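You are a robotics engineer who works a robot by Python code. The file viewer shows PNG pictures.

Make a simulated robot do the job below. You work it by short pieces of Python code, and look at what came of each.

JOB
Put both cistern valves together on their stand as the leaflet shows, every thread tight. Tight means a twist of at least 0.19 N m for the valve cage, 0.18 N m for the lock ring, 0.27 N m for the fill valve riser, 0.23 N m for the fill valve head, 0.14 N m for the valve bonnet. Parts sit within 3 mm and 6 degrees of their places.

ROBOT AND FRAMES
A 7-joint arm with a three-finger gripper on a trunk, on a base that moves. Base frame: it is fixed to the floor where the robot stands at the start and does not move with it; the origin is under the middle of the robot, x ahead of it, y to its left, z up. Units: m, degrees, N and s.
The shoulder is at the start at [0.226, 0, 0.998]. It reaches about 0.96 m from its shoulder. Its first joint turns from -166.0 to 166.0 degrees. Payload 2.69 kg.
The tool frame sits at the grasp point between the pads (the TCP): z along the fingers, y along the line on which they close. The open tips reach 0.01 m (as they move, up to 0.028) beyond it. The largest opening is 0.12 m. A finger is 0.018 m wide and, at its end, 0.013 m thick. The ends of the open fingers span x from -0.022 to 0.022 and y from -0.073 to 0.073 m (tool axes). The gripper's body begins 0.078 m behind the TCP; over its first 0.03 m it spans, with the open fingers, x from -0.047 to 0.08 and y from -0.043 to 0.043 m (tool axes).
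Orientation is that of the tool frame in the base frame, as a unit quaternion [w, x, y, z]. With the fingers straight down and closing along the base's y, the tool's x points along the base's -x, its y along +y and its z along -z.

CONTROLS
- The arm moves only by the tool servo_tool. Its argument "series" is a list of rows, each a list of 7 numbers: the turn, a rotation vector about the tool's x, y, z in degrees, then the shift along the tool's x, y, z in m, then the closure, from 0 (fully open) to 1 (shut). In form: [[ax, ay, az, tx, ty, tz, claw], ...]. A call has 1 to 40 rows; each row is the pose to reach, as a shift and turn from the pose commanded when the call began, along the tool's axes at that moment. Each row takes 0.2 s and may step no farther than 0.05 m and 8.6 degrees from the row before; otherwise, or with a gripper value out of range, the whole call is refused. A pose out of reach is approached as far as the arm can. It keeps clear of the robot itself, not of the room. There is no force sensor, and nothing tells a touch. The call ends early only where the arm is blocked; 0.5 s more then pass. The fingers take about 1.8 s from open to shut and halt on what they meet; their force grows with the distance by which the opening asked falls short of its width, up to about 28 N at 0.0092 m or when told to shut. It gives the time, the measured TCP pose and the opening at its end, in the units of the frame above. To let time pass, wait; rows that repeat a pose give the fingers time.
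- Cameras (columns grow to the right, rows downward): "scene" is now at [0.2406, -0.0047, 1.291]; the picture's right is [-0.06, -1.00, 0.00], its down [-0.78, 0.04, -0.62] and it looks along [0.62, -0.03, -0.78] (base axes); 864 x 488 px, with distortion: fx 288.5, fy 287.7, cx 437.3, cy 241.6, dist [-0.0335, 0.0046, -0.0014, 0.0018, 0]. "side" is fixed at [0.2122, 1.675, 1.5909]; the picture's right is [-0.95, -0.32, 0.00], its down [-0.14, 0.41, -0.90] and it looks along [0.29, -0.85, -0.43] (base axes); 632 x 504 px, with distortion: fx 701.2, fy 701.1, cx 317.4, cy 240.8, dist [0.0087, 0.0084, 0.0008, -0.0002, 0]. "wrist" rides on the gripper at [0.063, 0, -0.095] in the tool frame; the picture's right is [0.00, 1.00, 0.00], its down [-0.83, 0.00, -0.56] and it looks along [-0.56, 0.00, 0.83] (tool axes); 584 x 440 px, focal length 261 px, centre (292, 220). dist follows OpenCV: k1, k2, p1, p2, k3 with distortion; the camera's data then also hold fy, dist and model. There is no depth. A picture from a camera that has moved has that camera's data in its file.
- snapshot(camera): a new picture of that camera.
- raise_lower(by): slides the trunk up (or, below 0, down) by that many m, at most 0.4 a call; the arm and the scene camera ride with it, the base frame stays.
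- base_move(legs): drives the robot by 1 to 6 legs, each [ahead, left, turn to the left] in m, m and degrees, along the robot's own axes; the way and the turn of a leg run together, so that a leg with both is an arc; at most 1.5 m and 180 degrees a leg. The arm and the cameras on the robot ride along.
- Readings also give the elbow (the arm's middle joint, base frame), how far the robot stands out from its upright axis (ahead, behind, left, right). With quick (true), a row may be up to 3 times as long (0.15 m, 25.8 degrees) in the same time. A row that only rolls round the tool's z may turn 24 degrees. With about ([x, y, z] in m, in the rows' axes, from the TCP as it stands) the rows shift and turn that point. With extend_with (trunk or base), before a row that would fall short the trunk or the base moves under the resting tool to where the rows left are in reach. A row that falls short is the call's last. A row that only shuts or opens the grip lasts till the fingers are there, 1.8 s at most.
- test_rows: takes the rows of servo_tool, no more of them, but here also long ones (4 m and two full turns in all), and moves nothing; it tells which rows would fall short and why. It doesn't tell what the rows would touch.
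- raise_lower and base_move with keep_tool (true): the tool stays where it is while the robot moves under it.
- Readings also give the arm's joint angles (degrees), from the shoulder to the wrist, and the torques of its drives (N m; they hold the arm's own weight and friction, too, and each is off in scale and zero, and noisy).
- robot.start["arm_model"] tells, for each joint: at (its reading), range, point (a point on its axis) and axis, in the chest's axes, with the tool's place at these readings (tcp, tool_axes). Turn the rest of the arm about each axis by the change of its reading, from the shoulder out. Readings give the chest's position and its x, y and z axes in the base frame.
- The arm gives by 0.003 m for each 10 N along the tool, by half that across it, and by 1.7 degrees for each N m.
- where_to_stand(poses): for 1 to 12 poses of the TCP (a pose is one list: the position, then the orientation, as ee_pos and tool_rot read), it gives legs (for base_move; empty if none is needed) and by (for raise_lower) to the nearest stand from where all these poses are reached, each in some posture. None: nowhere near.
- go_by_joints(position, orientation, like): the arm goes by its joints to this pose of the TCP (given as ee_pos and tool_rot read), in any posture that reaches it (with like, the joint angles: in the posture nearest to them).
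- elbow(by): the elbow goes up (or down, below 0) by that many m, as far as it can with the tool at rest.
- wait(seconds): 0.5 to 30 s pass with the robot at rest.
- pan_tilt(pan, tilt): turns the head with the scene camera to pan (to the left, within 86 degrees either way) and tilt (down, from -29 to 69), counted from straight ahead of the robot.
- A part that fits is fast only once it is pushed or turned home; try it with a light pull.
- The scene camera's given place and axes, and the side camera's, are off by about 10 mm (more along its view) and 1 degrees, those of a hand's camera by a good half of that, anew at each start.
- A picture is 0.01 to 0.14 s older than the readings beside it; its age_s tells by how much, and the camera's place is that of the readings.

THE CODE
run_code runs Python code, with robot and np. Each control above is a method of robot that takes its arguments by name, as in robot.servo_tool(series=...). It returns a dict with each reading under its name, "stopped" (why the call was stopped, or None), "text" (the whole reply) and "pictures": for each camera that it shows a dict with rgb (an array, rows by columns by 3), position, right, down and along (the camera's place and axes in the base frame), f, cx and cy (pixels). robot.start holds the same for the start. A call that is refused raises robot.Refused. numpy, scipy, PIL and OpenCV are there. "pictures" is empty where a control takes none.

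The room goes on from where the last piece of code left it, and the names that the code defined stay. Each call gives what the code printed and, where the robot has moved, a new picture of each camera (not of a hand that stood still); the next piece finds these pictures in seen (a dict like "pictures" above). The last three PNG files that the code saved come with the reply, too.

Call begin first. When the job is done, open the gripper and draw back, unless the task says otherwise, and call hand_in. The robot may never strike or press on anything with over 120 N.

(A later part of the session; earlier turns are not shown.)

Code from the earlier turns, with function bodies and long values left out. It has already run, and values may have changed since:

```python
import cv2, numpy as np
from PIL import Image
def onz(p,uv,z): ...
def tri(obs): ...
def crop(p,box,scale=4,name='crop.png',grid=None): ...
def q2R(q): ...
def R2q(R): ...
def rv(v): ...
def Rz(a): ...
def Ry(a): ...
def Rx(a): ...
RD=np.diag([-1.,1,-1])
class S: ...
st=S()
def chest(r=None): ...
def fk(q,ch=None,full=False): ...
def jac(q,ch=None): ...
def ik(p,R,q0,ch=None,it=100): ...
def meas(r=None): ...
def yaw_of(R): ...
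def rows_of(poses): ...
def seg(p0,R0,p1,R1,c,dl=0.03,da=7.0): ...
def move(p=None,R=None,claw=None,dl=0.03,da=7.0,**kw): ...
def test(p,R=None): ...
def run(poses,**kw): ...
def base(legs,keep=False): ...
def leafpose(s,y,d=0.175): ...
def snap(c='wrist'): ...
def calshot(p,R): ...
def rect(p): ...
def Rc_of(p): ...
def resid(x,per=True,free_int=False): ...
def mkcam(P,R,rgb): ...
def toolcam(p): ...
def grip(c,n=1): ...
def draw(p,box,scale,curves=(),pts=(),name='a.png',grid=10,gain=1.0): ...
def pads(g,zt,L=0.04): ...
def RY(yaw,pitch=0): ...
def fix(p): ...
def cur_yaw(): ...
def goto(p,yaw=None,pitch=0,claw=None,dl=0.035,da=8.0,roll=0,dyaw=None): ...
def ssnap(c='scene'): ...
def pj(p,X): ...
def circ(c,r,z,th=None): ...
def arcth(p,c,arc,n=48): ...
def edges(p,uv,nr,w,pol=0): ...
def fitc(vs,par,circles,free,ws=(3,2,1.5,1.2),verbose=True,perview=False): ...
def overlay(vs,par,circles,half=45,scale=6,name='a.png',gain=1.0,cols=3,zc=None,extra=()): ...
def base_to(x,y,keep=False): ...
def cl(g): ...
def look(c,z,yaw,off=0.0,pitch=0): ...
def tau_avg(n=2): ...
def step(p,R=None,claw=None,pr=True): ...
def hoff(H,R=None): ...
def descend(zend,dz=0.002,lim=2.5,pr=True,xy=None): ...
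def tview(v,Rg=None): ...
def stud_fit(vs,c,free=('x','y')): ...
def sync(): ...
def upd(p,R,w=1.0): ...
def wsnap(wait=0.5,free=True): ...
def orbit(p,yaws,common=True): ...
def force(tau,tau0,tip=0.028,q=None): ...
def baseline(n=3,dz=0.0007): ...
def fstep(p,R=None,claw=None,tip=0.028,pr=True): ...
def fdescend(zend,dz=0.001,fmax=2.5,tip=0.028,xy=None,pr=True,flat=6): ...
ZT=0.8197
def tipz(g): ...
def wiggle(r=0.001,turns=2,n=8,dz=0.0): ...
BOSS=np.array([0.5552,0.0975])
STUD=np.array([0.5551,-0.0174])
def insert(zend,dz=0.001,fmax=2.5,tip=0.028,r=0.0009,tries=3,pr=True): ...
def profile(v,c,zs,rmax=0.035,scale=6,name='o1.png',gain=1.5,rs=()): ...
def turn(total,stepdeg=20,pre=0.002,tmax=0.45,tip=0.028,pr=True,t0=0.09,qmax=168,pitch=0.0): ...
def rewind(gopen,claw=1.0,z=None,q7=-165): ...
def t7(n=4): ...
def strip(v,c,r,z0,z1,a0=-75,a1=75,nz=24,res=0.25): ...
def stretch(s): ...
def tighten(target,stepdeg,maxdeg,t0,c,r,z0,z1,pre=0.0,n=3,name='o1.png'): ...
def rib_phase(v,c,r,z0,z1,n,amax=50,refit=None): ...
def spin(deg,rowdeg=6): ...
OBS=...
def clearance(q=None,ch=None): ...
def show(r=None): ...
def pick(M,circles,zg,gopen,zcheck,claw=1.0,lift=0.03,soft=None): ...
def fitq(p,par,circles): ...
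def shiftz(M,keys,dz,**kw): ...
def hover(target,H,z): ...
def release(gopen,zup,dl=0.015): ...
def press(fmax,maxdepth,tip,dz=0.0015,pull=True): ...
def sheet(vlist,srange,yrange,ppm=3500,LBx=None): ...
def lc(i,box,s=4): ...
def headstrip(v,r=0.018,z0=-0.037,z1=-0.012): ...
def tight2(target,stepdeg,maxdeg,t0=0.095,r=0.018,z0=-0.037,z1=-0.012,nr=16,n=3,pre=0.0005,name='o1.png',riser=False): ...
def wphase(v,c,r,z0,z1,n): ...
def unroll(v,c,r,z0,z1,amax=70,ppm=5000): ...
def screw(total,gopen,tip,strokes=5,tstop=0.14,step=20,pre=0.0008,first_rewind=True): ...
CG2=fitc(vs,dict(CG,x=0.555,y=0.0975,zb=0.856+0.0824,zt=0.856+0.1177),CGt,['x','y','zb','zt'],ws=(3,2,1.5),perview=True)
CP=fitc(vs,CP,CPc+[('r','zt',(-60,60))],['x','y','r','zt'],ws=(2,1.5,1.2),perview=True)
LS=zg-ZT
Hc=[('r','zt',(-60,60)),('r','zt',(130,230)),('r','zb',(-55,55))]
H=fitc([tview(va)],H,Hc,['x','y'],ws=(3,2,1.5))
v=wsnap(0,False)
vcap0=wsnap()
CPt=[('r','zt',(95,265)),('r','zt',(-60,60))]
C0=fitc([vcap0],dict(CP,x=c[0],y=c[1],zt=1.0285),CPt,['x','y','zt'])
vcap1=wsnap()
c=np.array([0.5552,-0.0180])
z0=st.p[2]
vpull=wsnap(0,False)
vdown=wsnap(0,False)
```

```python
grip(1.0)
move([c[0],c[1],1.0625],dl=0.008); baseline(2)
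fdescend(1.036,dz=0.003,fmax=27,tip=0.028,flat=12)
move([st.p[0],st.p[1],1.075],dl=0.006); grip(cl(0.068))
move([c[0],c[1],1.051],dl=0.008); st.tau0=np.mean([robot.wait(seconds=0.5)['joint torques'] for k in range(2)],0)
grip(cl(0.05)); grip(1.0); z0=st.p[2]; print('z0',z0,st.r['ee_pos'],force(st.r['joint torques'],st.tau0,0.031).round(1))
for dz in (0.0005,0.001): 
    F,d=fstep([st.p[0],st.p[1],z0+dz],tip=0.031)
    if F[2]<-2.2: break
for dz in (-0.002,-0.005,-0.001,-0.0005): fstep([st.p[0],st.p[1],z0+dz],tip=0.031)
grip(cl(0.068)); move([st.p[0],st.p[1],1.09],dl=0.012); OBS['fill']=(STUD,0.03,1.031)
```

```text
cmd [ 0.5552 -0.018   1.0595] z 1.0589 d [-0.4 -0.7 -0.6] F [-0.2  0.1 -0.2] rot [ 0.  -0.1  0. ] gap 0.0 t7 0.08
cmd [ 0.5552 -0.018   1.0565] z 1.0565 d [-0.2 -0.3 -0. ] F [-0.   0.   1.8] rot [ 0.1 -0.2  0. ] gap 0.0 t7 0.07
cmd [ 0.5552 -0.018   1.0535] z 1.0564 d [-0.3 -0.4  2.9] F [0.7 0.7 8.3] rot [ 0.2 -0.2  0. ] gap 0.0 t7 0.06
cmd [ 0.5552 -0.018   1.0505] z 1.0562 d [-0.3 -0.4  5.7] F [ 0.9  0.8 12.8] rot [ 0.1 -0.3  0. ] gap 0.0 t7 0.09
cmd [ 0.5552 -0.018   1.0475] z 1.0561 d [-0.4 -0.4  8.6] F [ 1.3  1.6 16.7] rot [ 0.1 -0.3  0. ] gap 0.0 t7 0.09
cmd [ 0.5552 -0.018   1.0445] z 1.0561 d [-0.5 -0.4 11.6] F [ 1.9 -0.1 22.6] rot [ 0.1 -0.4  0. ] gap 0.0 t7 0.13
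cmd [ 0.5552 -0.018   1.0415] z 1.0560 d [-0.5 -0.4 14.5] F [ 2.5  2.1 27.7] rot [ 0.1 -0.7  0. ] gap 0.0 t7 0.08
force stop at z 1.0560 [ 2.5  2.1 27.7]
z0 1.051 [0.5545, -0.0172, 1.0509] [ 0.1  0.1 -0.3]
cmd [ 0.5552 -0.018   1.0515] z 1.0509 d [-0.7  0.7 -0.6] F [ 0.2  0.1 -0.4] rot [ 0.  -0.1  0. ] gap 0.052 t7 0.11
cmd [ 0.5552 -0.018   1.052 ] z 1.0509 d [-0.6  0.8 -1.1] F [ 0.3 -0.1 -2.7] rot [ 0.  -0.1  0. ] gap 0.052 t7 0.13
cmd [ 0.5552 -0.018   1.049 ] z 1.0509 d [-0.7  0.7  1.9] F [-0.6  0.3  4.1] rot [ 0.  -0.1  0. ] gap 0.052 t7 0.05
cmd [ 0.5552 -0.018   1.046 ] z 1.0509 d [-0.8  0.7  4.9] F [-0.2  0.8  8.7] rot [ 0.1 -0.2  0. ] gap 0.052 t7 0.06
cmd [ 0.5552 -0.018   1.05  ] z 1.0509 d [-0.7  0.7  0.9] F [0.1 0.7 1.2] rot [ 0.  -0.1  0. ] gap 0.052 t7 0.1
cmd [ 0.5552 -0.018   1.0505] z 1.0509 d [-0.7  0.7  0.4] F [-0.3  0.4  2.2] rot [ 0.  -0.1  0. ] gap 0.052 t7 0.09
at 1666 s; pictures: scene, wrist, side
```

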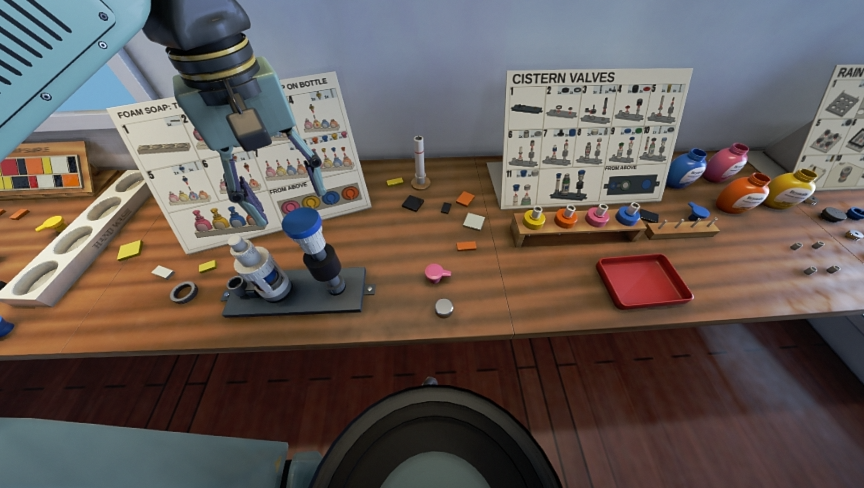

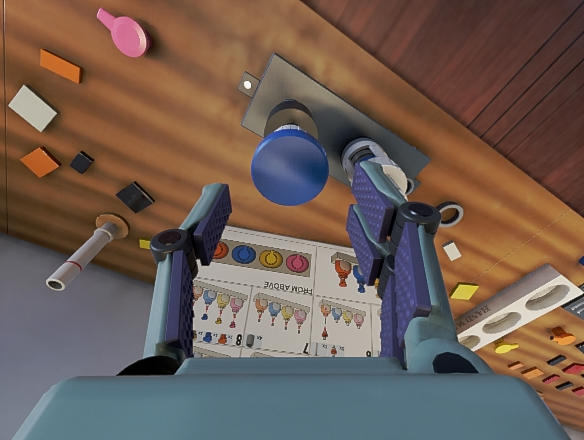

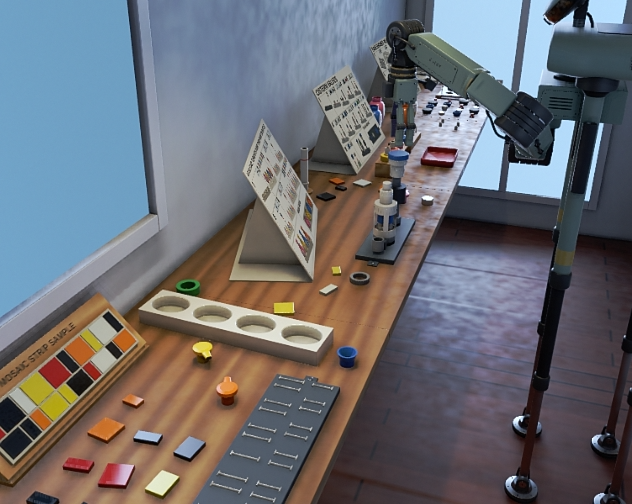

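```python
goto([0.555,-0.10,1.10],0); base_to(0.06,0.48); show()
goto([0.70,0.55,1.06],0); goto([0.80,0.53,1.03],0); wa=wsnap(); show()
goto([0.80,0.53,1.03],0,pitch=-25); wb=wsnap()
goto([0.80,0.60,1.03],0,pitch=-25); wc=wsnap()
goto([0.80,0.60,0.96],0,pitch=-25); wd=wsnap(); show()
Image.fromarray(np.hstack([wa['rgb'],wb['rgb']])).save('o1.png'); Image.fromarray(np.hstack([wc['rgb'],wd['rgb']])).save('o2.png')
```

```text
base [0.0568, 0.4982, 0.7] None
t 1673.2 pos [0.5979 0.593  1.0989] yaw 0.2 gap 0.0684 q [-81.3, 110.6, 52.4, 115.8, 52.6, 111.0, 131.5] elbow [0.3585, 0.8197, 1.1843] clear (0.38, 'flush')
t 1676.3 pos [0.7991 0.5303 1.0311] yaw 0.2 gap 0.0684 q [-50.9, 110.1, 76.1, 88.5, 69.7, 103.4, 137.8] elbow [0.5199, 0.7367, 1.1701] clear (0.38, 'flush')
t 1681.2 pos [0.8    0.5993 0.9605] yaw 0.0 gap 0.0684 q [-71.9, 101.3, 76.4, 114.1, 91.3, 79.5, 135.7] elbow [0.4216, 0.82, 1.1167] clear (0.38, 'flush')
at 1681 s; pictures: scene, wrist, side, o1.png, o2.png
```

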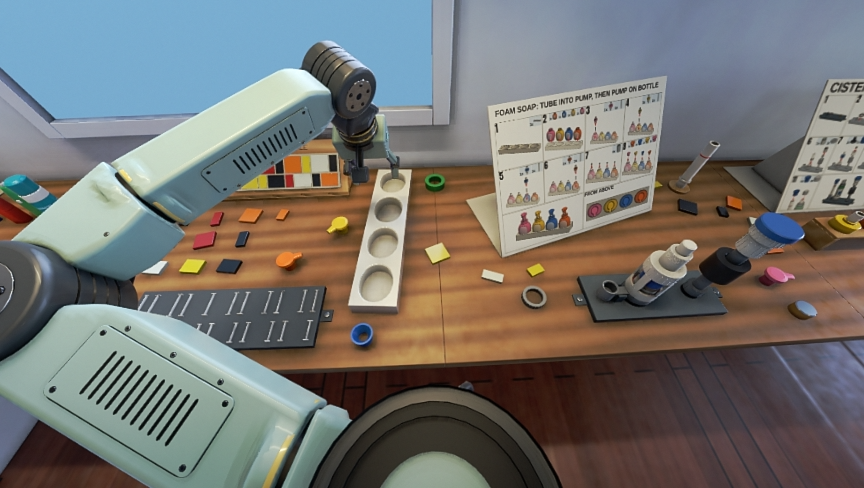

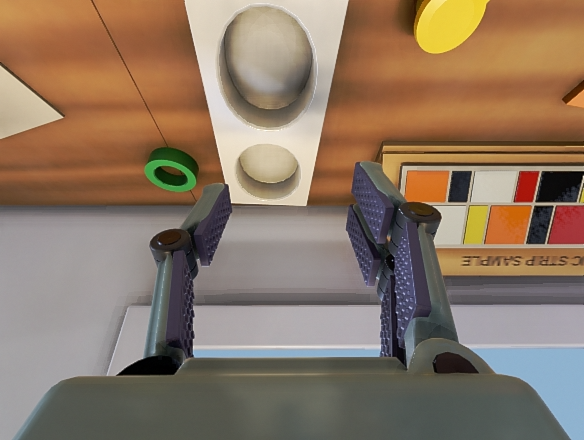

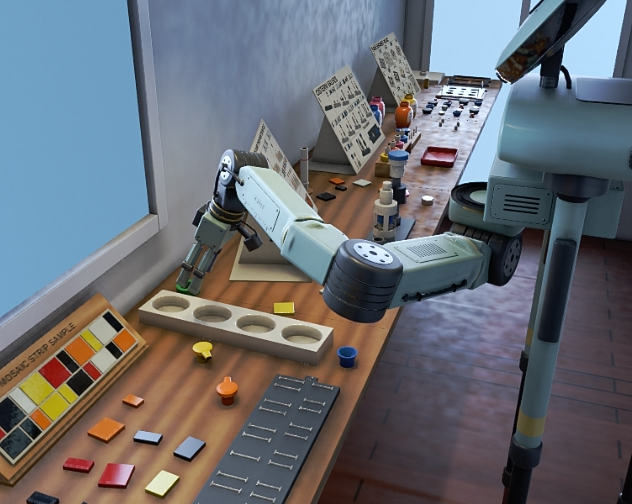

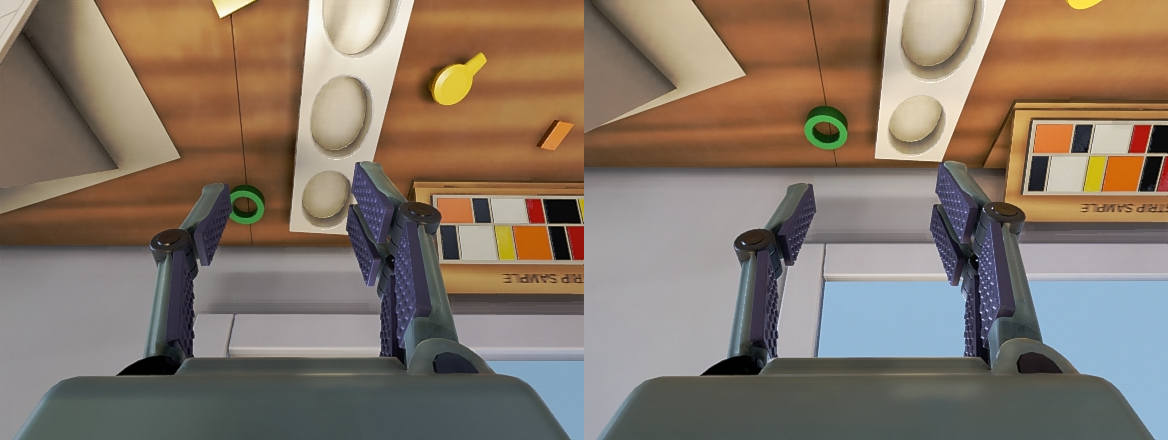

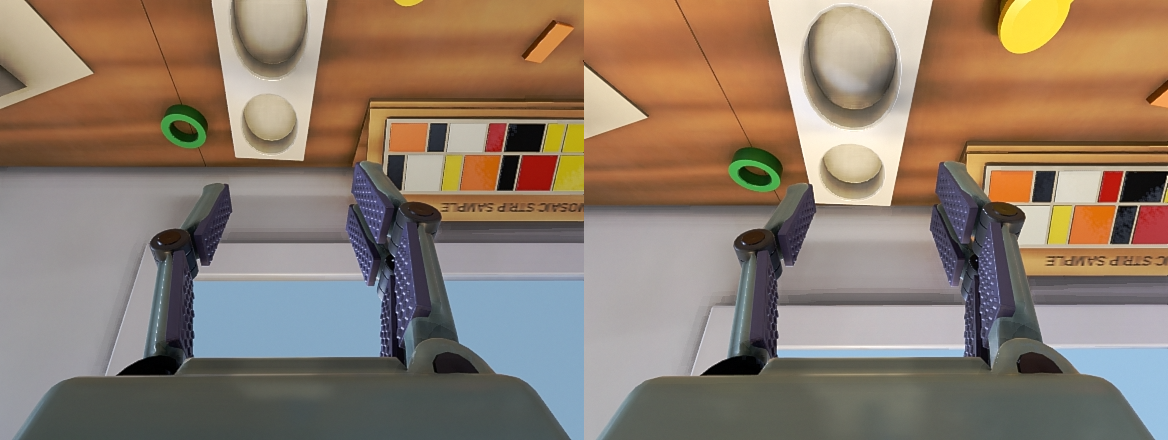

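```python
print('frame corner',tri([(wa,(196,313)),(wc,(143,243)),(wd,(126,306))]))
print('frame joint',tri([(wa,(234,314)),(wb,(241,243))]))
print('wall foot',onz(wb,(250,167),ZT),onz(wd,(150,206),ZT))
Xg,e=tri([(wa,(247.5,208)),(wb,(242,131)),(wc,(184.5,130)),(wd,(170.5,175))]); print(Xg,e)
print('rack corner',tri([(wa,(290,231)),(wb,(291.5,157)),(wc,(235,158))]))
Image.fromarray(np.hstack([crop(wa,(170,290,260,360),4,None,10),crop(wc,(110,220,200,290),4,None,10),crop(wd,(95,280,185,350),4,None,10)])).save('o1.png')
```

```text
frame corner (array([0.9642, 0.4315, 0.9614]), [array([-0.5,  0. ]), array([ 1.5, -0.3]), array([-1.3,  0.4])])
frame joint (array([0.9731, 0.4706, 0.9557]), [array([ 0.5, -0. ]), array([-0.4,  0. ])])
wall foot [0.9871 0.4695 0.8197] [0.9898 0.4061 0.8197]
[0.9063 0.472  0.8372] [array([-1.8, -1.8]), array([0.6, 0.9]), array([0.6, 0.4]), array([1.3, 0.6])]
rack corner (array([0.931 , 0.5314, 0.8572]), [array([ 0.2, -0.6]), array([-0.7,  1.5]), array([ 0.5, -0.8])])
at 1681 s; pictures: o1.png
```

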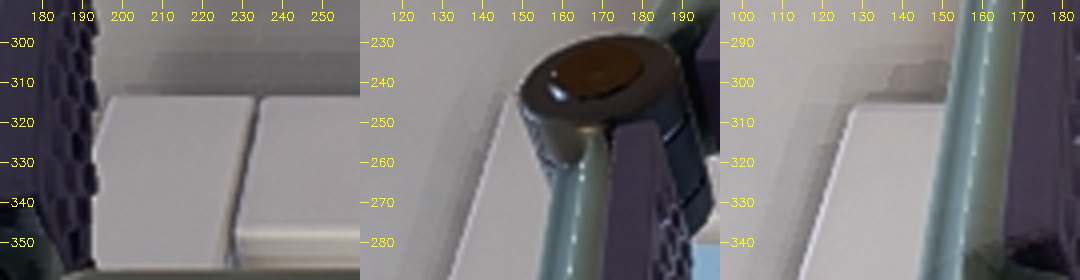

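```python
PT=-7
goto([0.82,0.55,0.98],0,pitch=-15,claw=cl(0.063)); goto([0.86,0.474,0.96],0,pitch=PT); g1=wsnap(); show()
goto([0.895,0.472,0.92],0,pitch=PT); g2=wsnap(); show()
GR=dict(x=0.9063,y=0.472,ro=0.026,ri=0.0168,zt=0.837)
GRc=[('ro','zt','all'),('ri','zt',(-70,70)),('ro',ZT,(-60,60))]
GR=fitc([g1,g2,wb,wc],GR,GRc,['x','y','ro','ri','zt'],ws=(3,2,1.5,1.2),perview=True)
overlay([g1,g2],GR,GRc,half=50,scale=6,name='o1.png'); None
```

```text
t 1683.6 pos [0.8603 0.4745 0.9615] yaw 0.0 gap 0.063 q [-42.5, 105.9, 83.4, 87.7, 79.7, 92.1, 134.1] elbow [0.5596, 0.7072, 1.1417] clear (0.38, 'flush')
t 1684.9 pos [0.8944 0.4725 0.9186] yaw -0.1 gap 0.063 q [-38.2, 102.5, 87.4, 81.0, 83.1, 89.4, 137.4] elbow [0.5806, 0.6882, 1.1188] clear (0.38, 'flush')
{'x': 0.908, 'y': 0.4702, 'ro': 0.026, 'ri': 0.017, 'zt': 0.8368} n 345 med px 0.09 [[-0.2, 0.2, -0.0], [0.1, -0.1, -0.3], [0.0, 0.2, 0.0], [0.0, -0.8, 0.7]]
at 1685 s; pictures: scene, wrist, side, o1.png
```

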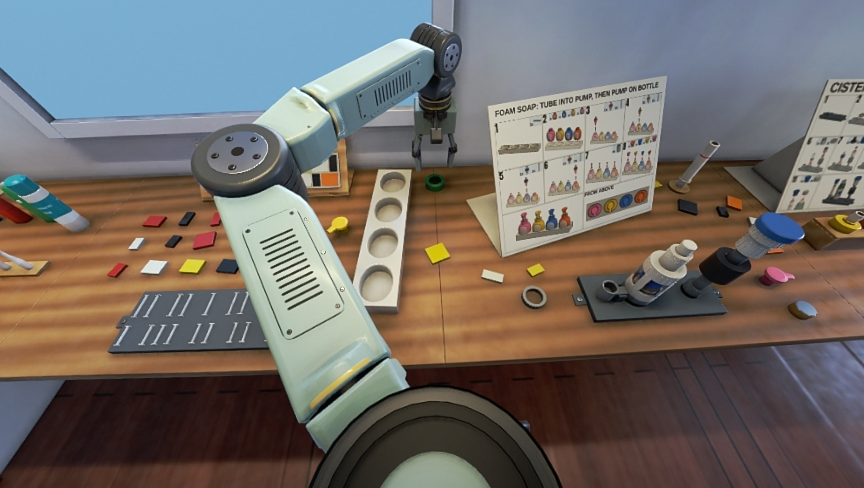

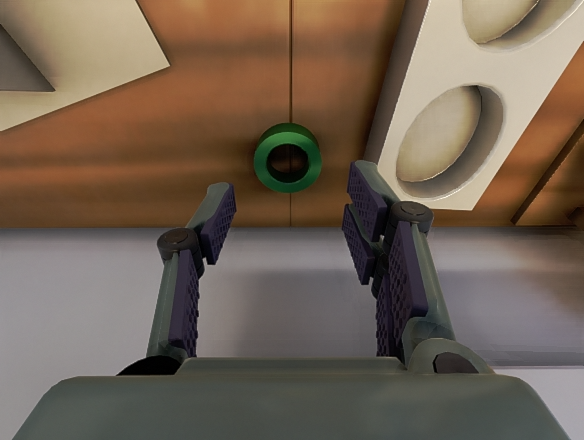

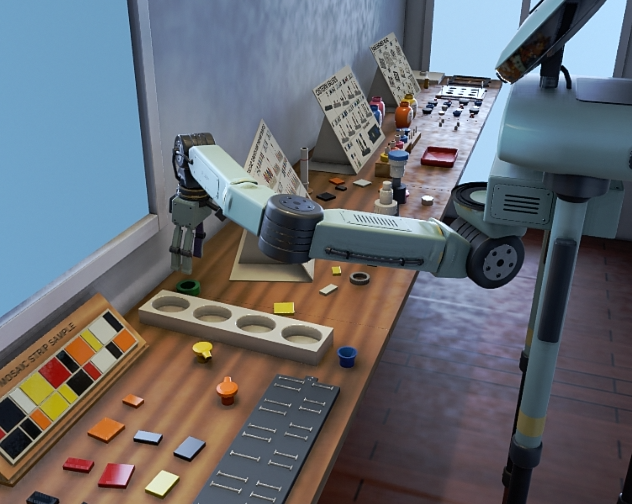

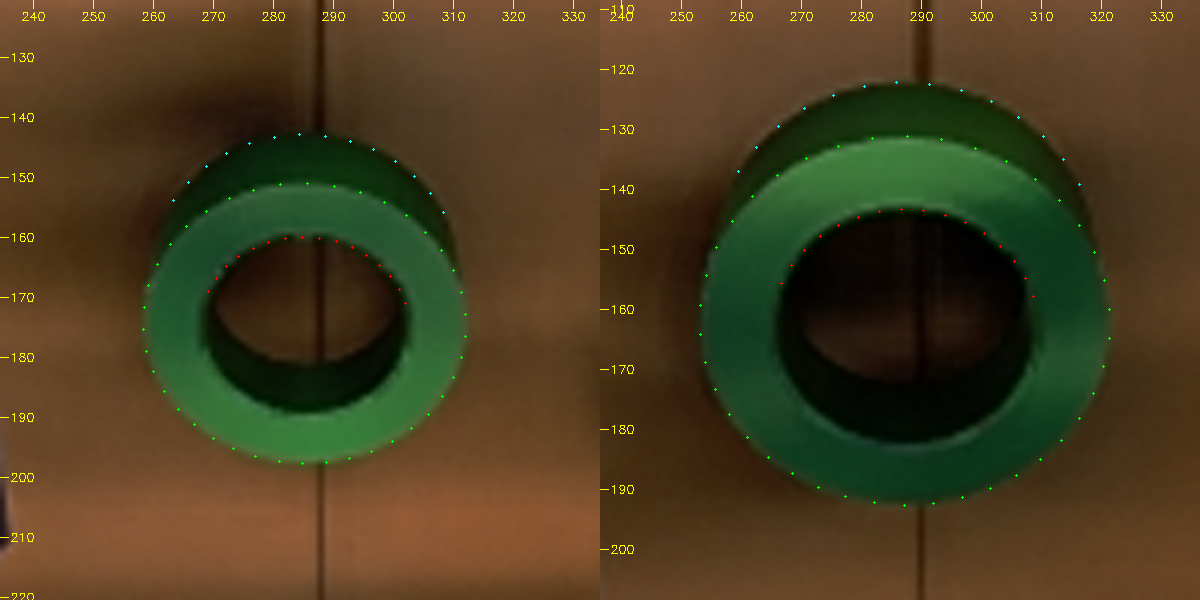

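```python
tx=GR['x']-0.003
move([tx,GR['y'],0.885],dl=0.01); v=wsnap(); G1=fitc([v],GR,GRc,['x','y'])
st.tau0=np.array(st.r['joint torques']); baseline(2)
zg=0.856
ok=fdescend(zg,dz=0.008,fmax=4,xy=(G1['x']-0.003,G1['y']),flat=4); assert ok
v=wsnap(); G2=fitc([v],G1,[('ro','zt',(-60,60)),('ri','zt',(-70,70)),('ro',ZT,(-50,50))],['x','y']); print('tcp',v['tcp'][0]); show()
e=np.array([G2['x']-0.003,G2['y']])-v['tcp'][0][:2]; print(e); assert np.linalg.norm(e)<0.0025
move(st.p+np.r_[e,0]); grip(cl(0.05)); grip(1.0); vg=wsnap(); zg=(vg['tcp'][0][2]+zg)/2
move(st.p+[-0.004,0,0.03],dl=0.007); va=wsnap(); LS=zg-ZT; print('LS',LS,'gap',st.r['finger_gap'])
RG=Ry(PT)@RD
H=dict(GR,x=0.003,y=0,zt=GR['zt']-zg,zb=-LS)
Hc=[('ro','zt',(-60,60)),('ro','zt',(140,220)),('ri','zt',(-70,70)),('ro','zb',(-50,50))]
Hg=fitc([tview(vg,RG)],H,Hc,['x','y'],ws=(3,2,1.5))
H=fitc([tview(va,RG)],H,Hc,['x','y'],ws=(3,2,1.5))
Image.fromarray(np.hstack([overlay([tview(x,RG)],H,Hc,half=60,scale=5,name=None,gain=1.5) for x in (vg,va)])).save('o1.png')
```

```text
{'x': 0.9079, 'y': 0.4696, 'ro': 0.026, 'ri': 0.017, 'zt': 0.8368} n 84 med px 0.15 
cmd [0.9049 0.4696 0.8765] z 0.8786 d [1.1 0.3 2.1] F [-0.2  0.1  0.3] rot [ 0.1 -0.1 -0.1] gap 0.063 t7 0.05
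cmd [0.9049 0.4696 0.8685] z 0.8684 d [-0.8 -1.1 -0.1] F [-0.1  0.  -0.4] rot [ 0.1 -0.1 -0.1] gap 0.063 t7 0.05
cmd [0.9049 0.4696 0.8605] z 0.8606 d [-0.3  0.6  0.1] F [-0.2  0.2 -0.7] rot [ 0.1 -0.1 -0.1] gap 0.063 t7 0.09
cmd [0.9049 0.4696 0.856 ] z 0.8562 d [-0.7  0.7  0.2] F [-0.   0.2 -0.5] rot [ 0.1 -0.1 -0.1] gap 0.063 t7 0.09
{'x': 0.9073, 'y': 0.4694, 'ro': 0.026, 'ri': 0.017, 'zt': 0.8368} n 49 med px 0.20 
tcp [0.9045 0.4696 0.8562]
t 1692.1 pos [0.9041 0.4703 0.8563] yaw -0.1 gap 0.063 q [-37.2, 97.8, 91.6, 80.6, 87.0, 84.7, 137.2] elbow [0.5866, 0.6904, 1.0854] clear (0.38, 'flush')
[-0.0002 -0.0002]
LS 0.03680683604355084 gap 0.0511
{'x': 0.0029, 'y': 0.0002, 'ro': 0.026, 'ri': 0.017, 'zt': np.float64(-0.0197), 'zb': np.float64(-0.0368)} n 60 med px 0.19 
{'x': 0.0027, 'y': 0.0001, 'ro': 0.026, 'ri': 0.017, 'zt': np.float64(-0.0197), 'zb': np.float64(-0.0368)} n 61 med px 0.30
at 1696 s; pictures: scene, wrist, side, o1.png
```

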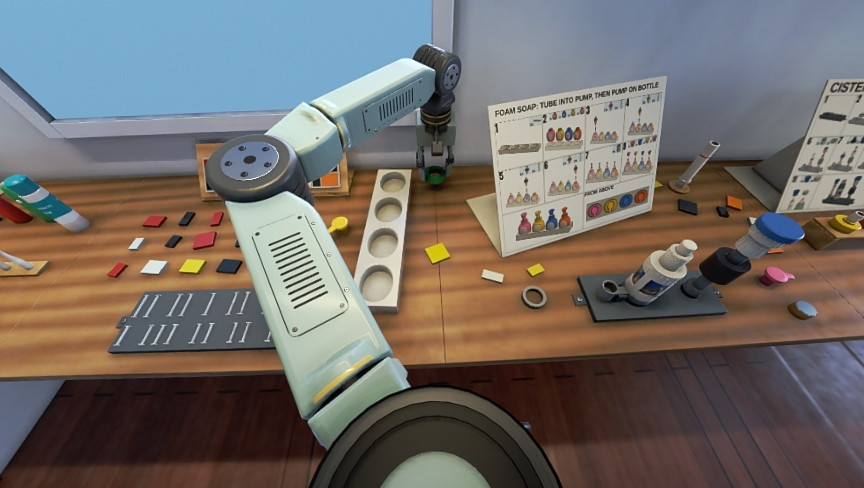

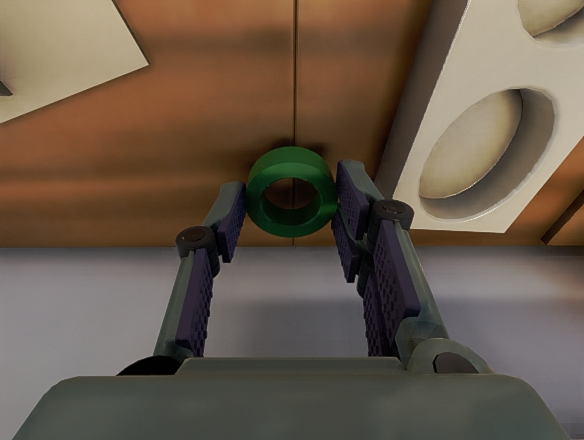

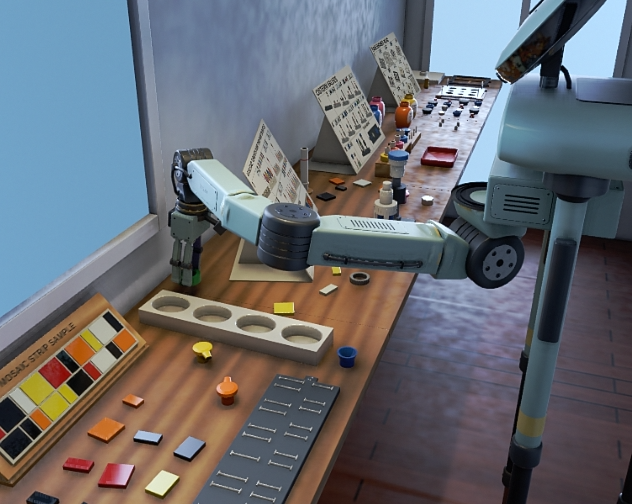

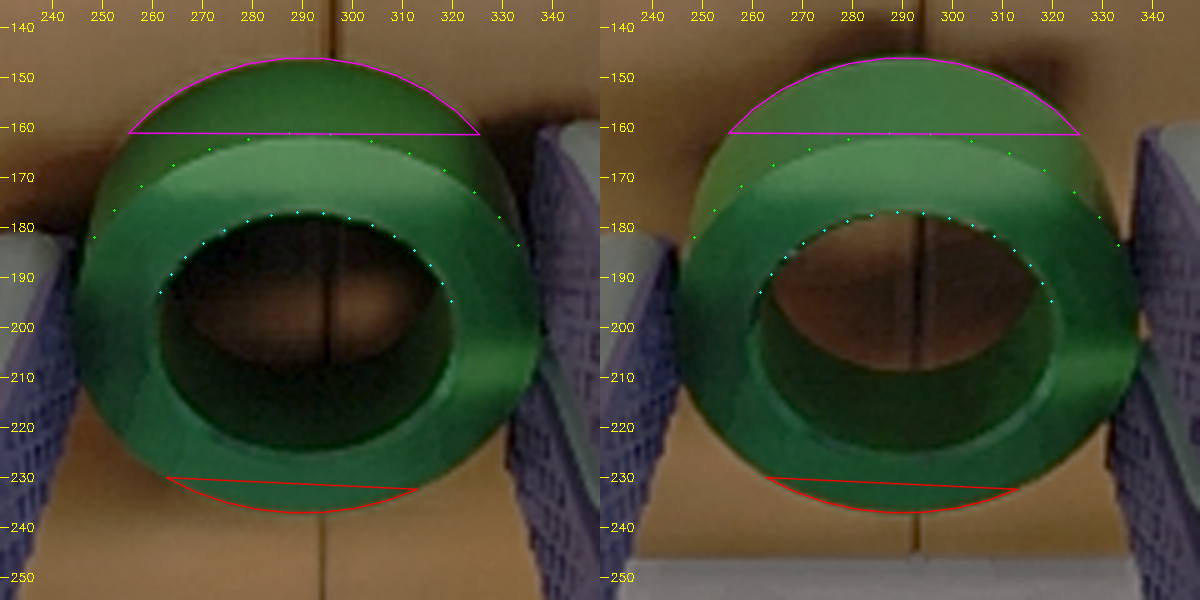

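```python
goto([0.875,0.48,0.94],0,pitch=PT); goto([0.78,0.56,1.03],0,pitch=PT); goto([0.59,0.66,1.10],0,pitch=PT); show()
base_to(0.02,-0.08); show()
goto([0.60,0.0975,1.075],0,pitch=PT); v1=wsnap(); 
CGn=[('ro','zt',(-110,110)),('rb','zb',(-110,110)),(0.0101,0.991,(100,260))]
N1=fitc([v1],dict(CG2,x=BOSS[0],y=BOSS[1],zt=0.975,zb=0.9385),CGn,['x','y'])
goto([0.588,0.0975,1.05],0,pitch=PT); v2=wsnap(); N2=fitc([v2],N1,CGn,['x','y'])
Image.fromarray(np.hstack([overlay([v1],N1,CGn,half=55,scale=5,name=None),overlay([v2],N2,CGn,half=55,scale=5,name=None)])).save('o1.png')
H2=fitc([tview(v2,RG)],H,Hc,['x','y'],ws=(2,1.5))
```

```text
t 1700.5 pos [0.5907 0.6632 1.0996] yaw -0.1 gap 0.0511 q [-94.2, 108.7, 51.3, 116.7, 57.3, 106.7, 145.4] elbow [0.2825, 0.8275, 1.1764] clear (0.38, 'flush')
base [0.0195, -0.0789, 0.8] None
t 1705.4 pos [0.5537 0.0872 1.1003] yaw -0.3 gap 0.0511 q [-94.1, 108.8, 51.3, 116.5, 57.3, 106.8, 145.3] elbow [0.2462, 0.2595, 1.1722] clear (0.206, 'fill')
{'x': 0.5547, 'y': 0.0976, 'zt': 0.975, 'ro': 0.0154, 'ri': 0.0106, 'rb': 0.028, 'zb': 0.9385} n 71 med px 0.39 
{'x': 0.5549, 'y': 0.0966, 'zt': 0.975, 'ro': 0.0154, 'ri': 0.0106, 'rb': 0.028, 'zb': 0.9385} n 72 med px 0.27 
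{'x': 0.0029, 'y': 0.0004, 'ro': 0.026, 'ri': 0.017, 'zt': np.float64(-0.0197), 'zb': np.float64(-0.0368)} n 58 med px 0.29
at 1708 s; pictures: scene, wrist, side, o1.png
```

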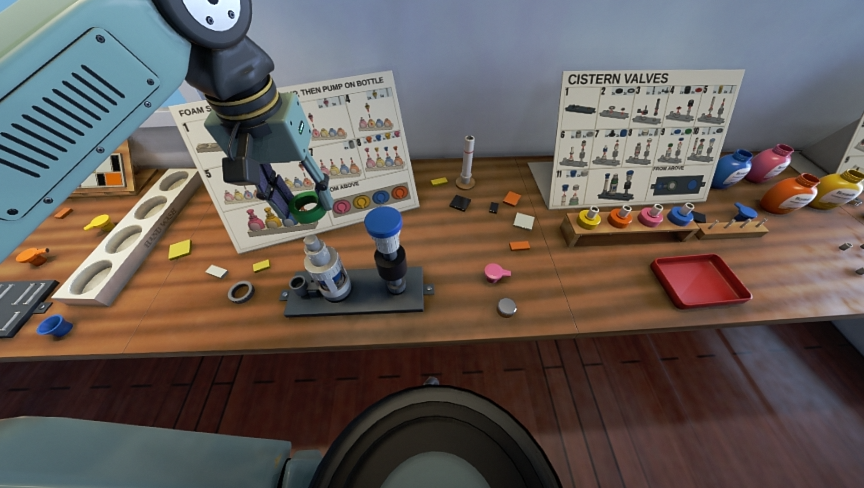

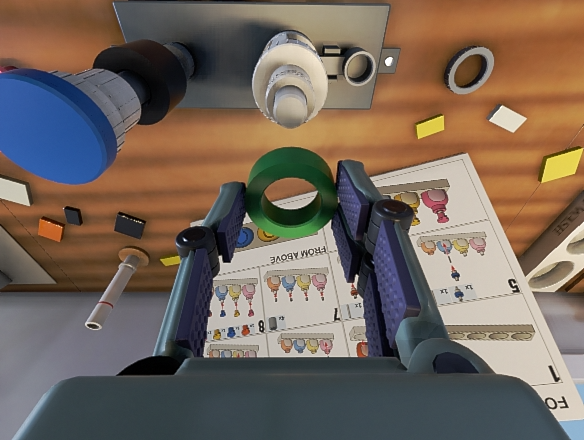

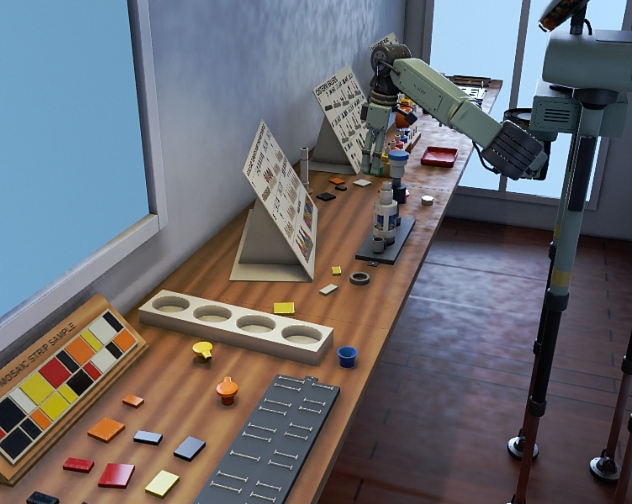

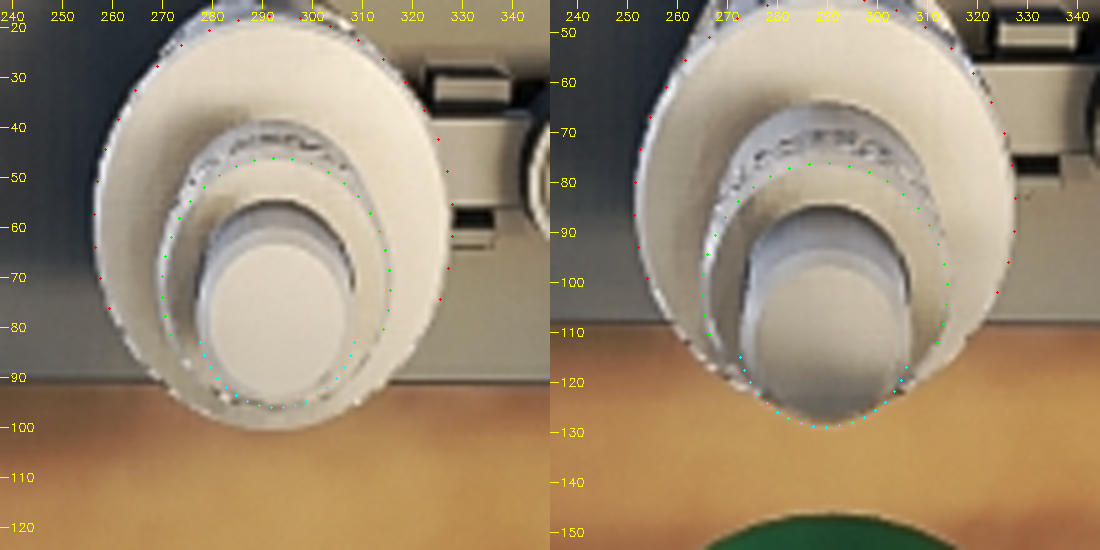

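```python
c=np.array([0.5548,0.0970]); t=c-np.array([0.0028,0.0002])
move([t[0],t[1],1.04],dl=0.012); wsnap(); move([t[0],t[1],0.975+LS+0.004],dl=0.008); v3=wsnap(); print(v3['tcp'][0],t); move([t[0],t[1],0.975+LS+0.004])
baseline()
ok=insert(0.975+LS-0.008,dz=0.001,fmax=2.5,tip=LS,tries=2); print(ok)
if ok: ok=insert(0.9385+LS+0.004,dz=0.004,fmax=3.5,tip=LS,tries=1); print(ok)
if ok: ok=fdescend(0.9385+LS-0.006,dz=0.001,fmax=6,tip=LS)
print('ring bottom',st.r['ee_pos'][2]-LS)
v=wsnap(0,False); Image.fromarray(np.hstack([overlay([tview(x,RG)],H,Hc,half=65,scale=4,name=None,gain=1.3) for x in (v3,v)])).save('o1.png')
```

```text
[0.5518 0.0976 1.0152] [0.552  0.0968]
cmd [0.552  0.0968 1.0148] z 1.0143 d [-0.9  0.2 -0.5] F [-0.8  0.2  0.8] rot [ 0.2  0.  -0.1] gap 0.0511 t7 0.08
cmd [0.552  0.0968 1.0138] z 1.0134 d [-1.2  1.9 -0.4] F [-0.7 -0.1  0.8] rot [ 0.1  0.  -0.1] gap 0.0511 t7 0.11
cmd [0.552  0.0968 1.0128] z 1.0135 d [-1.3  1.9  0.7] F [ 0.2  0.2 -1.2] rot [ 0.1  0.  -0.1] gap 0.0511 t7 0.09
cmd [0.552  0.0968 1.0118] z 1.0104 d [-1.2  1.5 -1.4] F [-0.5  0.   0.7] rot [ 0.2  0.  -0.1] gap 0.0511 t7 0.09
cmd [0.552  0.0968 1.0108] z 1.0098 d [ 0.2  1.  -1. ] F [-0.5  0.   0.7] rot [ 0.2  0.  -0.1] gap 0.0511 t7 0.08
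cmd [0.552  0.0968 1.0098] z 1.0085 d [-0.3  1.9 -1.3] F [-0.6  0.1  0.6] rot [ 0.2  0.  -0.1] gap 0.0511 t7 0.09
cmd [0.552  0.0968 1.0088] z 1.0082 d [-0.1  1.9 -0.6] F [0.5 0.3 0.7] rot [ 0.2  0.  -0.1] gap 0.0511 t7 0.07
cmd [0.552  0.0968 1.0078] z 1.0081 d [-0.1  1.9  0.3] F [-0.   0.1  3. ] rot [ 0.1 -0.1 -0.1] gap 0.0511 t7 0.07
force stop at z 1.0081 [-0.   0.1  3. ]
after wiggle: z 1.0075 d [-0.5  1.6 -0.3] F [ 0.3 -0.8  0.2]
cmd [0.552  0.0968 1.0068] z 1.0060 d [-0.2  1.4 -0.8] F [ 0.1 -0.3  0.9] rot [ 0.1  0.  -0.1] gap 0.0511 t7 0.12
cmd [0.552  0.0968 1.0058] z 1.0048 d [-0.7  1.2 -1. ] F [-0.1 -0.1  0.2] rot [ 0.1  0.  -0.1] gap 0.0511 t7 0.07
cmd [0.552  0.0968 1.0048] z 1.0048 d [-0.4  2.1 -0. ] F [ 0.  -1.8  0.9] rot [-0.1  0.  -0.1] gap 0.0511 t7 0.14
cmd [0.552  0.0968 1.0038] z 1.0036 d [ 0.4  2.2 -0.2] F [-0.2 -1.4  1.2] rot [-0.   0.  -0.1] gap 0.0511 t7 0.1
True
cmd [0.552  0.0968 0.9998] z 0.9995 d [-1.1  0.7 -0.3] F [-0.3 -1.4  0.5] rot [-0.   0.  -0.1] gap 0.0511 t7 0.09
cmd [0.552  0.0968 0.9958] z 0.9963 d [-0.6  2.   0.5] F [-0.2 -3.3  1.1] rot [-0.1  0.  -0.1] gap 0.0511 t7 0.06
cmd [0.552  0.0968 0.9918] z 0.9919 d [0.9 1.4 0.1] F [-0.  -1.5 -0.4] rot [-0.   0.  -0.1] gap 0.0511 t7 0.1
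cmd [0.552  0.0968 0.9878] z 0.9875 d [-0.6  1.  -0.3] F [ 0.2 -0.8 -0.3] rot [-0.   0.1  0. ] gap 0.0511 t7 0.09
cmd [0.552  0.0968 0.9838] z 0.9823 d [ 0.   0.8 -1.5] F [-0.3 -0.3  0.2] rot [-0.   0.1  0. ] gap 0.0511 t7 0.09
cmd [0.552  0.0968 0.9798] z 0.9787 d [ 0.3  1.  -1.1] F [ 0.4  0.1 -0.9] rot [-0.  -0.1 -0.1] gap 0.0511 t7 0.13
cmd [0.552  0.0968 0.9793] z 0.9782 d [ 0.6 -0.1 -1.1] F [-0.3  0.1  0.2] rot [ 0.1 -0.1  0. ] gap 0.0511 t7 0.08
True
cmd [0.552  0.0968 0.9783] z 0.9781 d [ 0.6 -0.1 -0.2] F [ 0.1  0.2 -0.5] rot [ 0.1 -0.1  0. ] gap 0.0511 t7 0.11
cmd [0.552  0.0968 0.9773] z 0.9773 d [ 0.7  1.2 -0. ] F [-0.7 -1.9  2.3] rot [-0.  -0.1 -0.1] gap 0.0511 t7 0.13
cmd [0.552  0.0968 0.9763] z 0.9773 d [0.7 1.2 1. ] F [-0.1 -0.6  2. ] rot [-0.  -0.1 -0.1] gap 0.0511 t7 0.07
cmd [0.552  0.0968 0.9753] z 0.9773 d [0.7 1.3 2. ] F [-0.2 -2.6  4.6] rot [ 0.1 -0.1 -0.1] gap 0.0511 t7 0.13
cmd [0.552  0.0968 0.9743] z 0.9772 d [0.6 1.2 2.9] F [ 0.2 -0.5  5.6] rot [ 0.2 -0.2  0. ] gap 0.0511 t7 0.03
cmd [0.552  0.0968 0.9733] z 0.9772 d [0.6 1.1 3.9] F [ 0.1 -0.3  8.2] rot [ 0.2 -0.2  0. ] gap 0.0511 t7 0.05
force stop at z 0.9772 [ 0.1 -0.3  8.2]
ring bottom 0.9403931639564491
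at 1730 s; pictures: scene, wrist, side, o1.png
```

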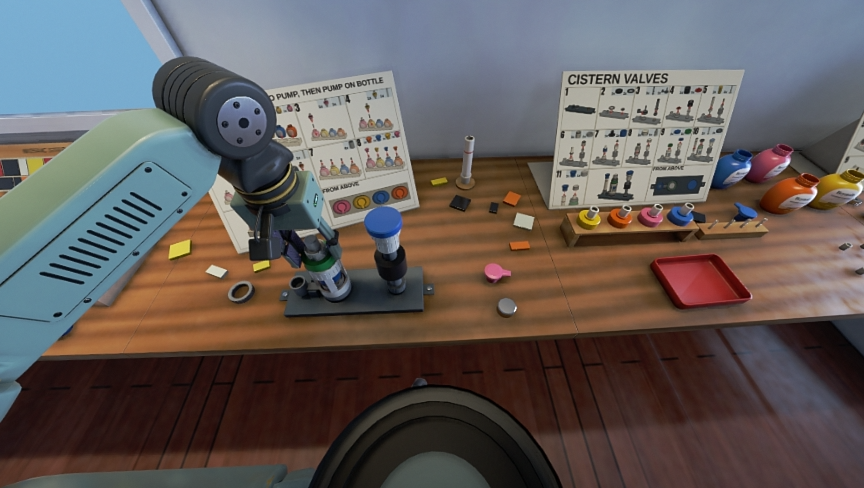

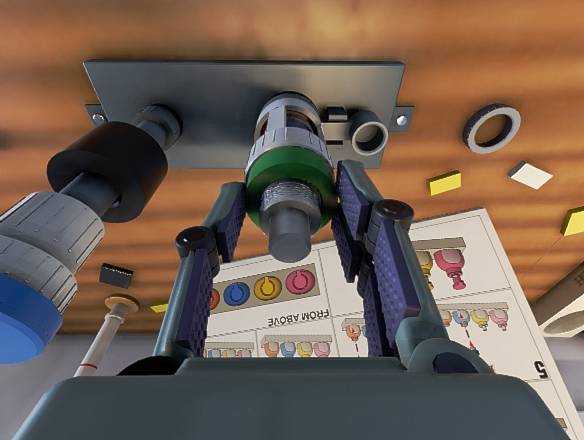

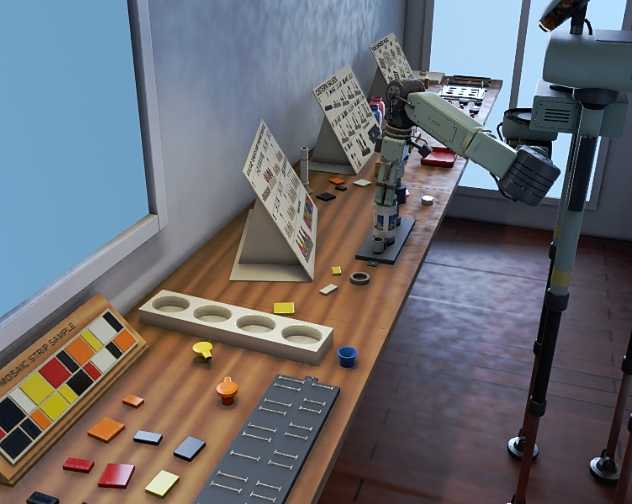

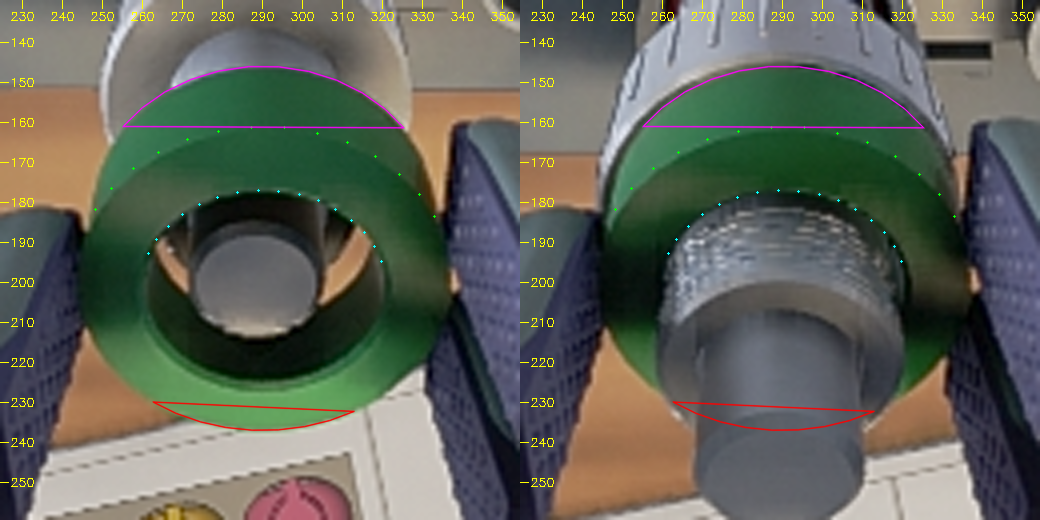

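```python
zs=press(12,0.008,LS,pull=False)
release(0.066,1.06)
goto([0.56,0.20,1.07],0,pitch=0); base_to(0.02,0.20); show()
goto([0.5617,0.2948,1.02],0); goto([0.5617,0.2948,0.95],0); show()
vs=orbit([0.5617,0.2948,0.90],[0,60,120]); show()
Image.fromarray(np.hstack([crop(v,(235,110,345,220),4,None,10) for v in vs])).save('o1.png')
```

```text
cmd [0.552  0.0968 0.9718] z 0.9772 d [0.6 1.1 5.4] F [ 0.4 -0.2 10.5] rot [ 0.2 -0.2  0. ] gap 0.0511 t7 0.07
cmd [0.552  0.0968 0.9703] z 0.9760 d [0.9 1.8 5.7] F [ 1.1 -2.3 13.3] rot [-0.  -0.4  0. ] gap 0.0511 t7 0.11
force stop at z 0.9760 [ 1.1 -2.3 13.3]
moved 1.2 mm; part bottom z 0.9392
base [0.025, 0.1933, -0.7] None
t 1738.4 pos [0.5689 0.4623 1.0699] yaw -1.0 gap 0.0659 q [-97.5, 108.1, 62.4, 104.7, 63.8, 110.1, 163.9] elbow [0.2411, 0.5306, 1.1646] clear (0.218, 'flush')
t 1740.8 pos [0.5607 0.2933 0.9517] yaw 0.1 gap 0.0659 q [-90.0, 107.8, 70.6, 131.9, 64.0, 91.6, 133.9] elbow [0.2853, 0.5285, 1.1604] clear (0.202, 'flush')
t 1747.6 pos [0.5622 0.2957 0.9034] yaw 120.2 gap 0.0659 q [-90.1, 108.9, 79.1, 134.7, 69.0, 84.2, 13.9] elbow [0.2882, 0.5285, 1.1619] clear (0.167, 'flush')
at 1748 s; pictures: scene, wrist, side, o1.png
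```

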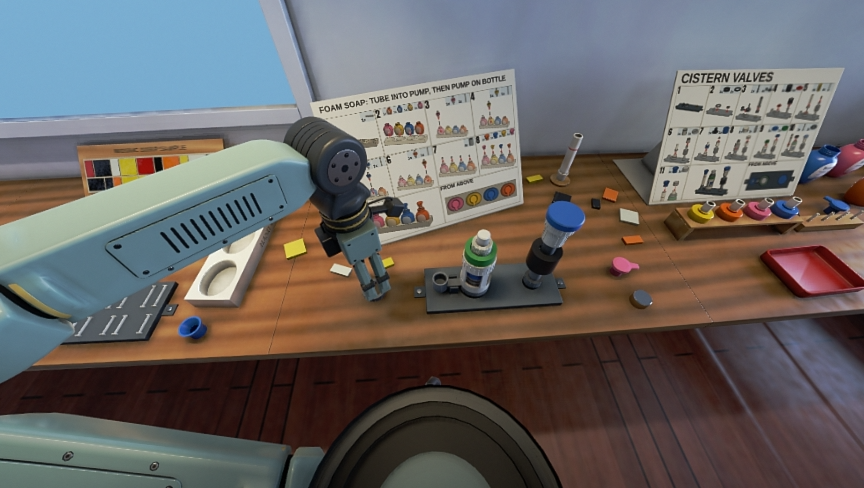

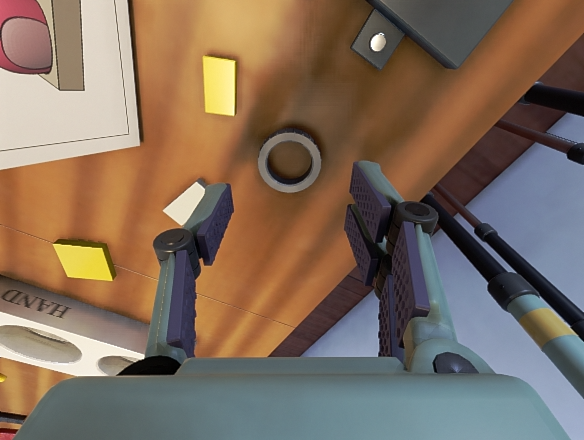

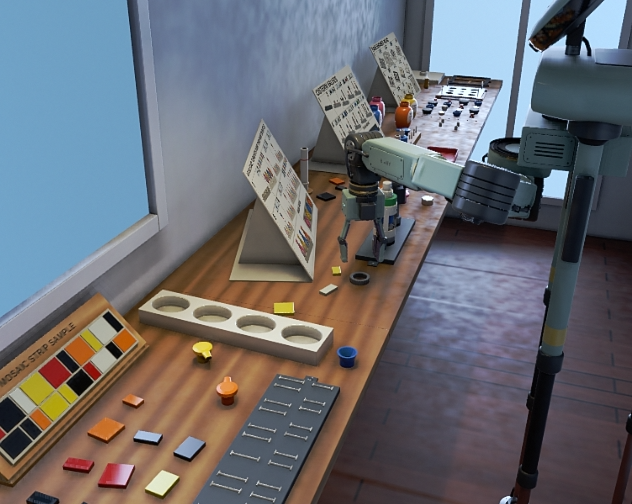

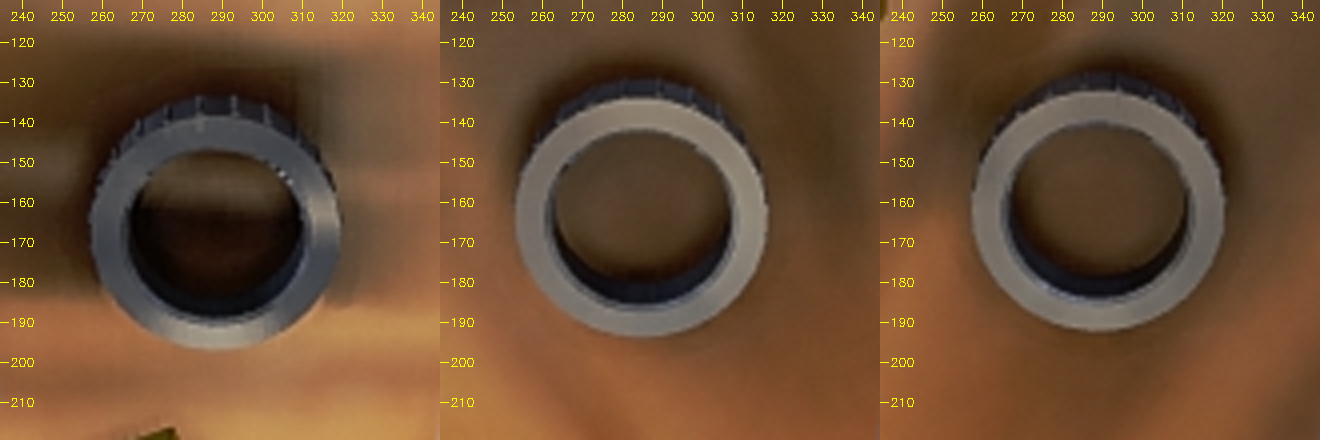

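```python
X,e=tri([(vs[0],(288.3,167.5)),(vs[1],(284.7,163.5)),(vs[2],(289,162))]);print(X,e)
LK=dict(x=X[0],y=X[1],ro=0.0225,ri=0.0168,zt=0.832)
LKc=[('ro','zt',(90,270)),('ro','zt',(-60,60)),('ri','zt',(-70,70))]
LK=fitc(vs,LK,LKc,['x','y','ro','ri','zt'],ws=(2,1.5,1.2),perview=True)
overlay(vs,LK,LKc+[('ro',ZT,(-60,60))],half=45,scale=5,name='o2.png',gain=1.4)
goto([LK['x'],LK['y'],0.90],0)
zg=ZT+0.0025+tipz(0.045); zc0=zg
zg,v,vg=pick(LK,LKc,zg,0.060,0.876,soft=0.043)
zg=(zg+zc0)/2; LS=zg-ZT; va=wsnap(); print('LS',LS); show()
Hc=[('ro','zt',(-60,60)),('ro','zt',(135,225)),('ri','zt',(-70,70))]
H=dict(LK,x=0,y=0,zt=LK['zt']-zg,zb=-LS)
Hg=fitc([tview(vg)],H,Hc,['x','y'],ws=(3,2,1.5))
H=fitc([tview(va)],H,Hc,['x','y'],ws=(3,2,1.5))
Hz=fitc([tview(va),tview(vg)],H,Hc,['x','y','zt'],ws=(2,1.5))
Image.fromarray(np.hstack([overlay([tview(x)],H,Hc+[('ro','zb',(-50,50))],half=60,scale=5,name=None,gain=1.4) for x in (vg,va)])).save('o1.png')
```

```text
[0.5637 0.2929 0.826 ] [array([-0.9,  0.1]), array([1.3, 0.7]), array([-0.5, -0.7])]
{'x': 0.5634, 'y': 0.293, 'ro': 0.0226, 'ri': 0.017, 'zt': 0.8308} n 159 med px 0.14 [[-0.0, 0.6, -0.2], [0.6, -1.0, 0.1], [-0.2, -0.1, 0.1]]
check offset mm [-0.3  0. ] edge score 0.95 gap 0.0597
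at grip height: part - tcp mm [-0.1  0.5] edge score 0.95
gripped at z 0.8510 gap 0.0437
LS 0.03137663614472275
t 1758.6 pos [0.5636 0.2932 0.8823] yaw -0.2 gap 0.0437 q [-86.9, 95.2, 77.5, 135.7, 77.4, 94.8, 129.7] elbow [0.3059, 0.5467, 1.0784] clear (0.153, 'flush')
{'x': -0.0001, 'y': -0.0001, 'ro': 0.0226, 'ri': 0.017, 'zt': np.float64(-0.0203), 'zb': np.float64(-0.0314)} n 49 med px 0.31 
{'x': -0.0002, 'y': 0.0005, 'ro': 0.0226, 'ri': 0.017, 'zt': np.float64(-0.0203), 'zb': np.float64(-0.0314)} n 48 med px 0.30 
{'x': 0.0002, 'y': 0.0, 'ro': 0.0226, 'ri': 0.017, 'zt': -0.0209, 'zb': np.float64(-0.0314)} n 98 med px 0.26
at 1759 s; pictures: scene, wrist, side, o2.png, o1.png
```

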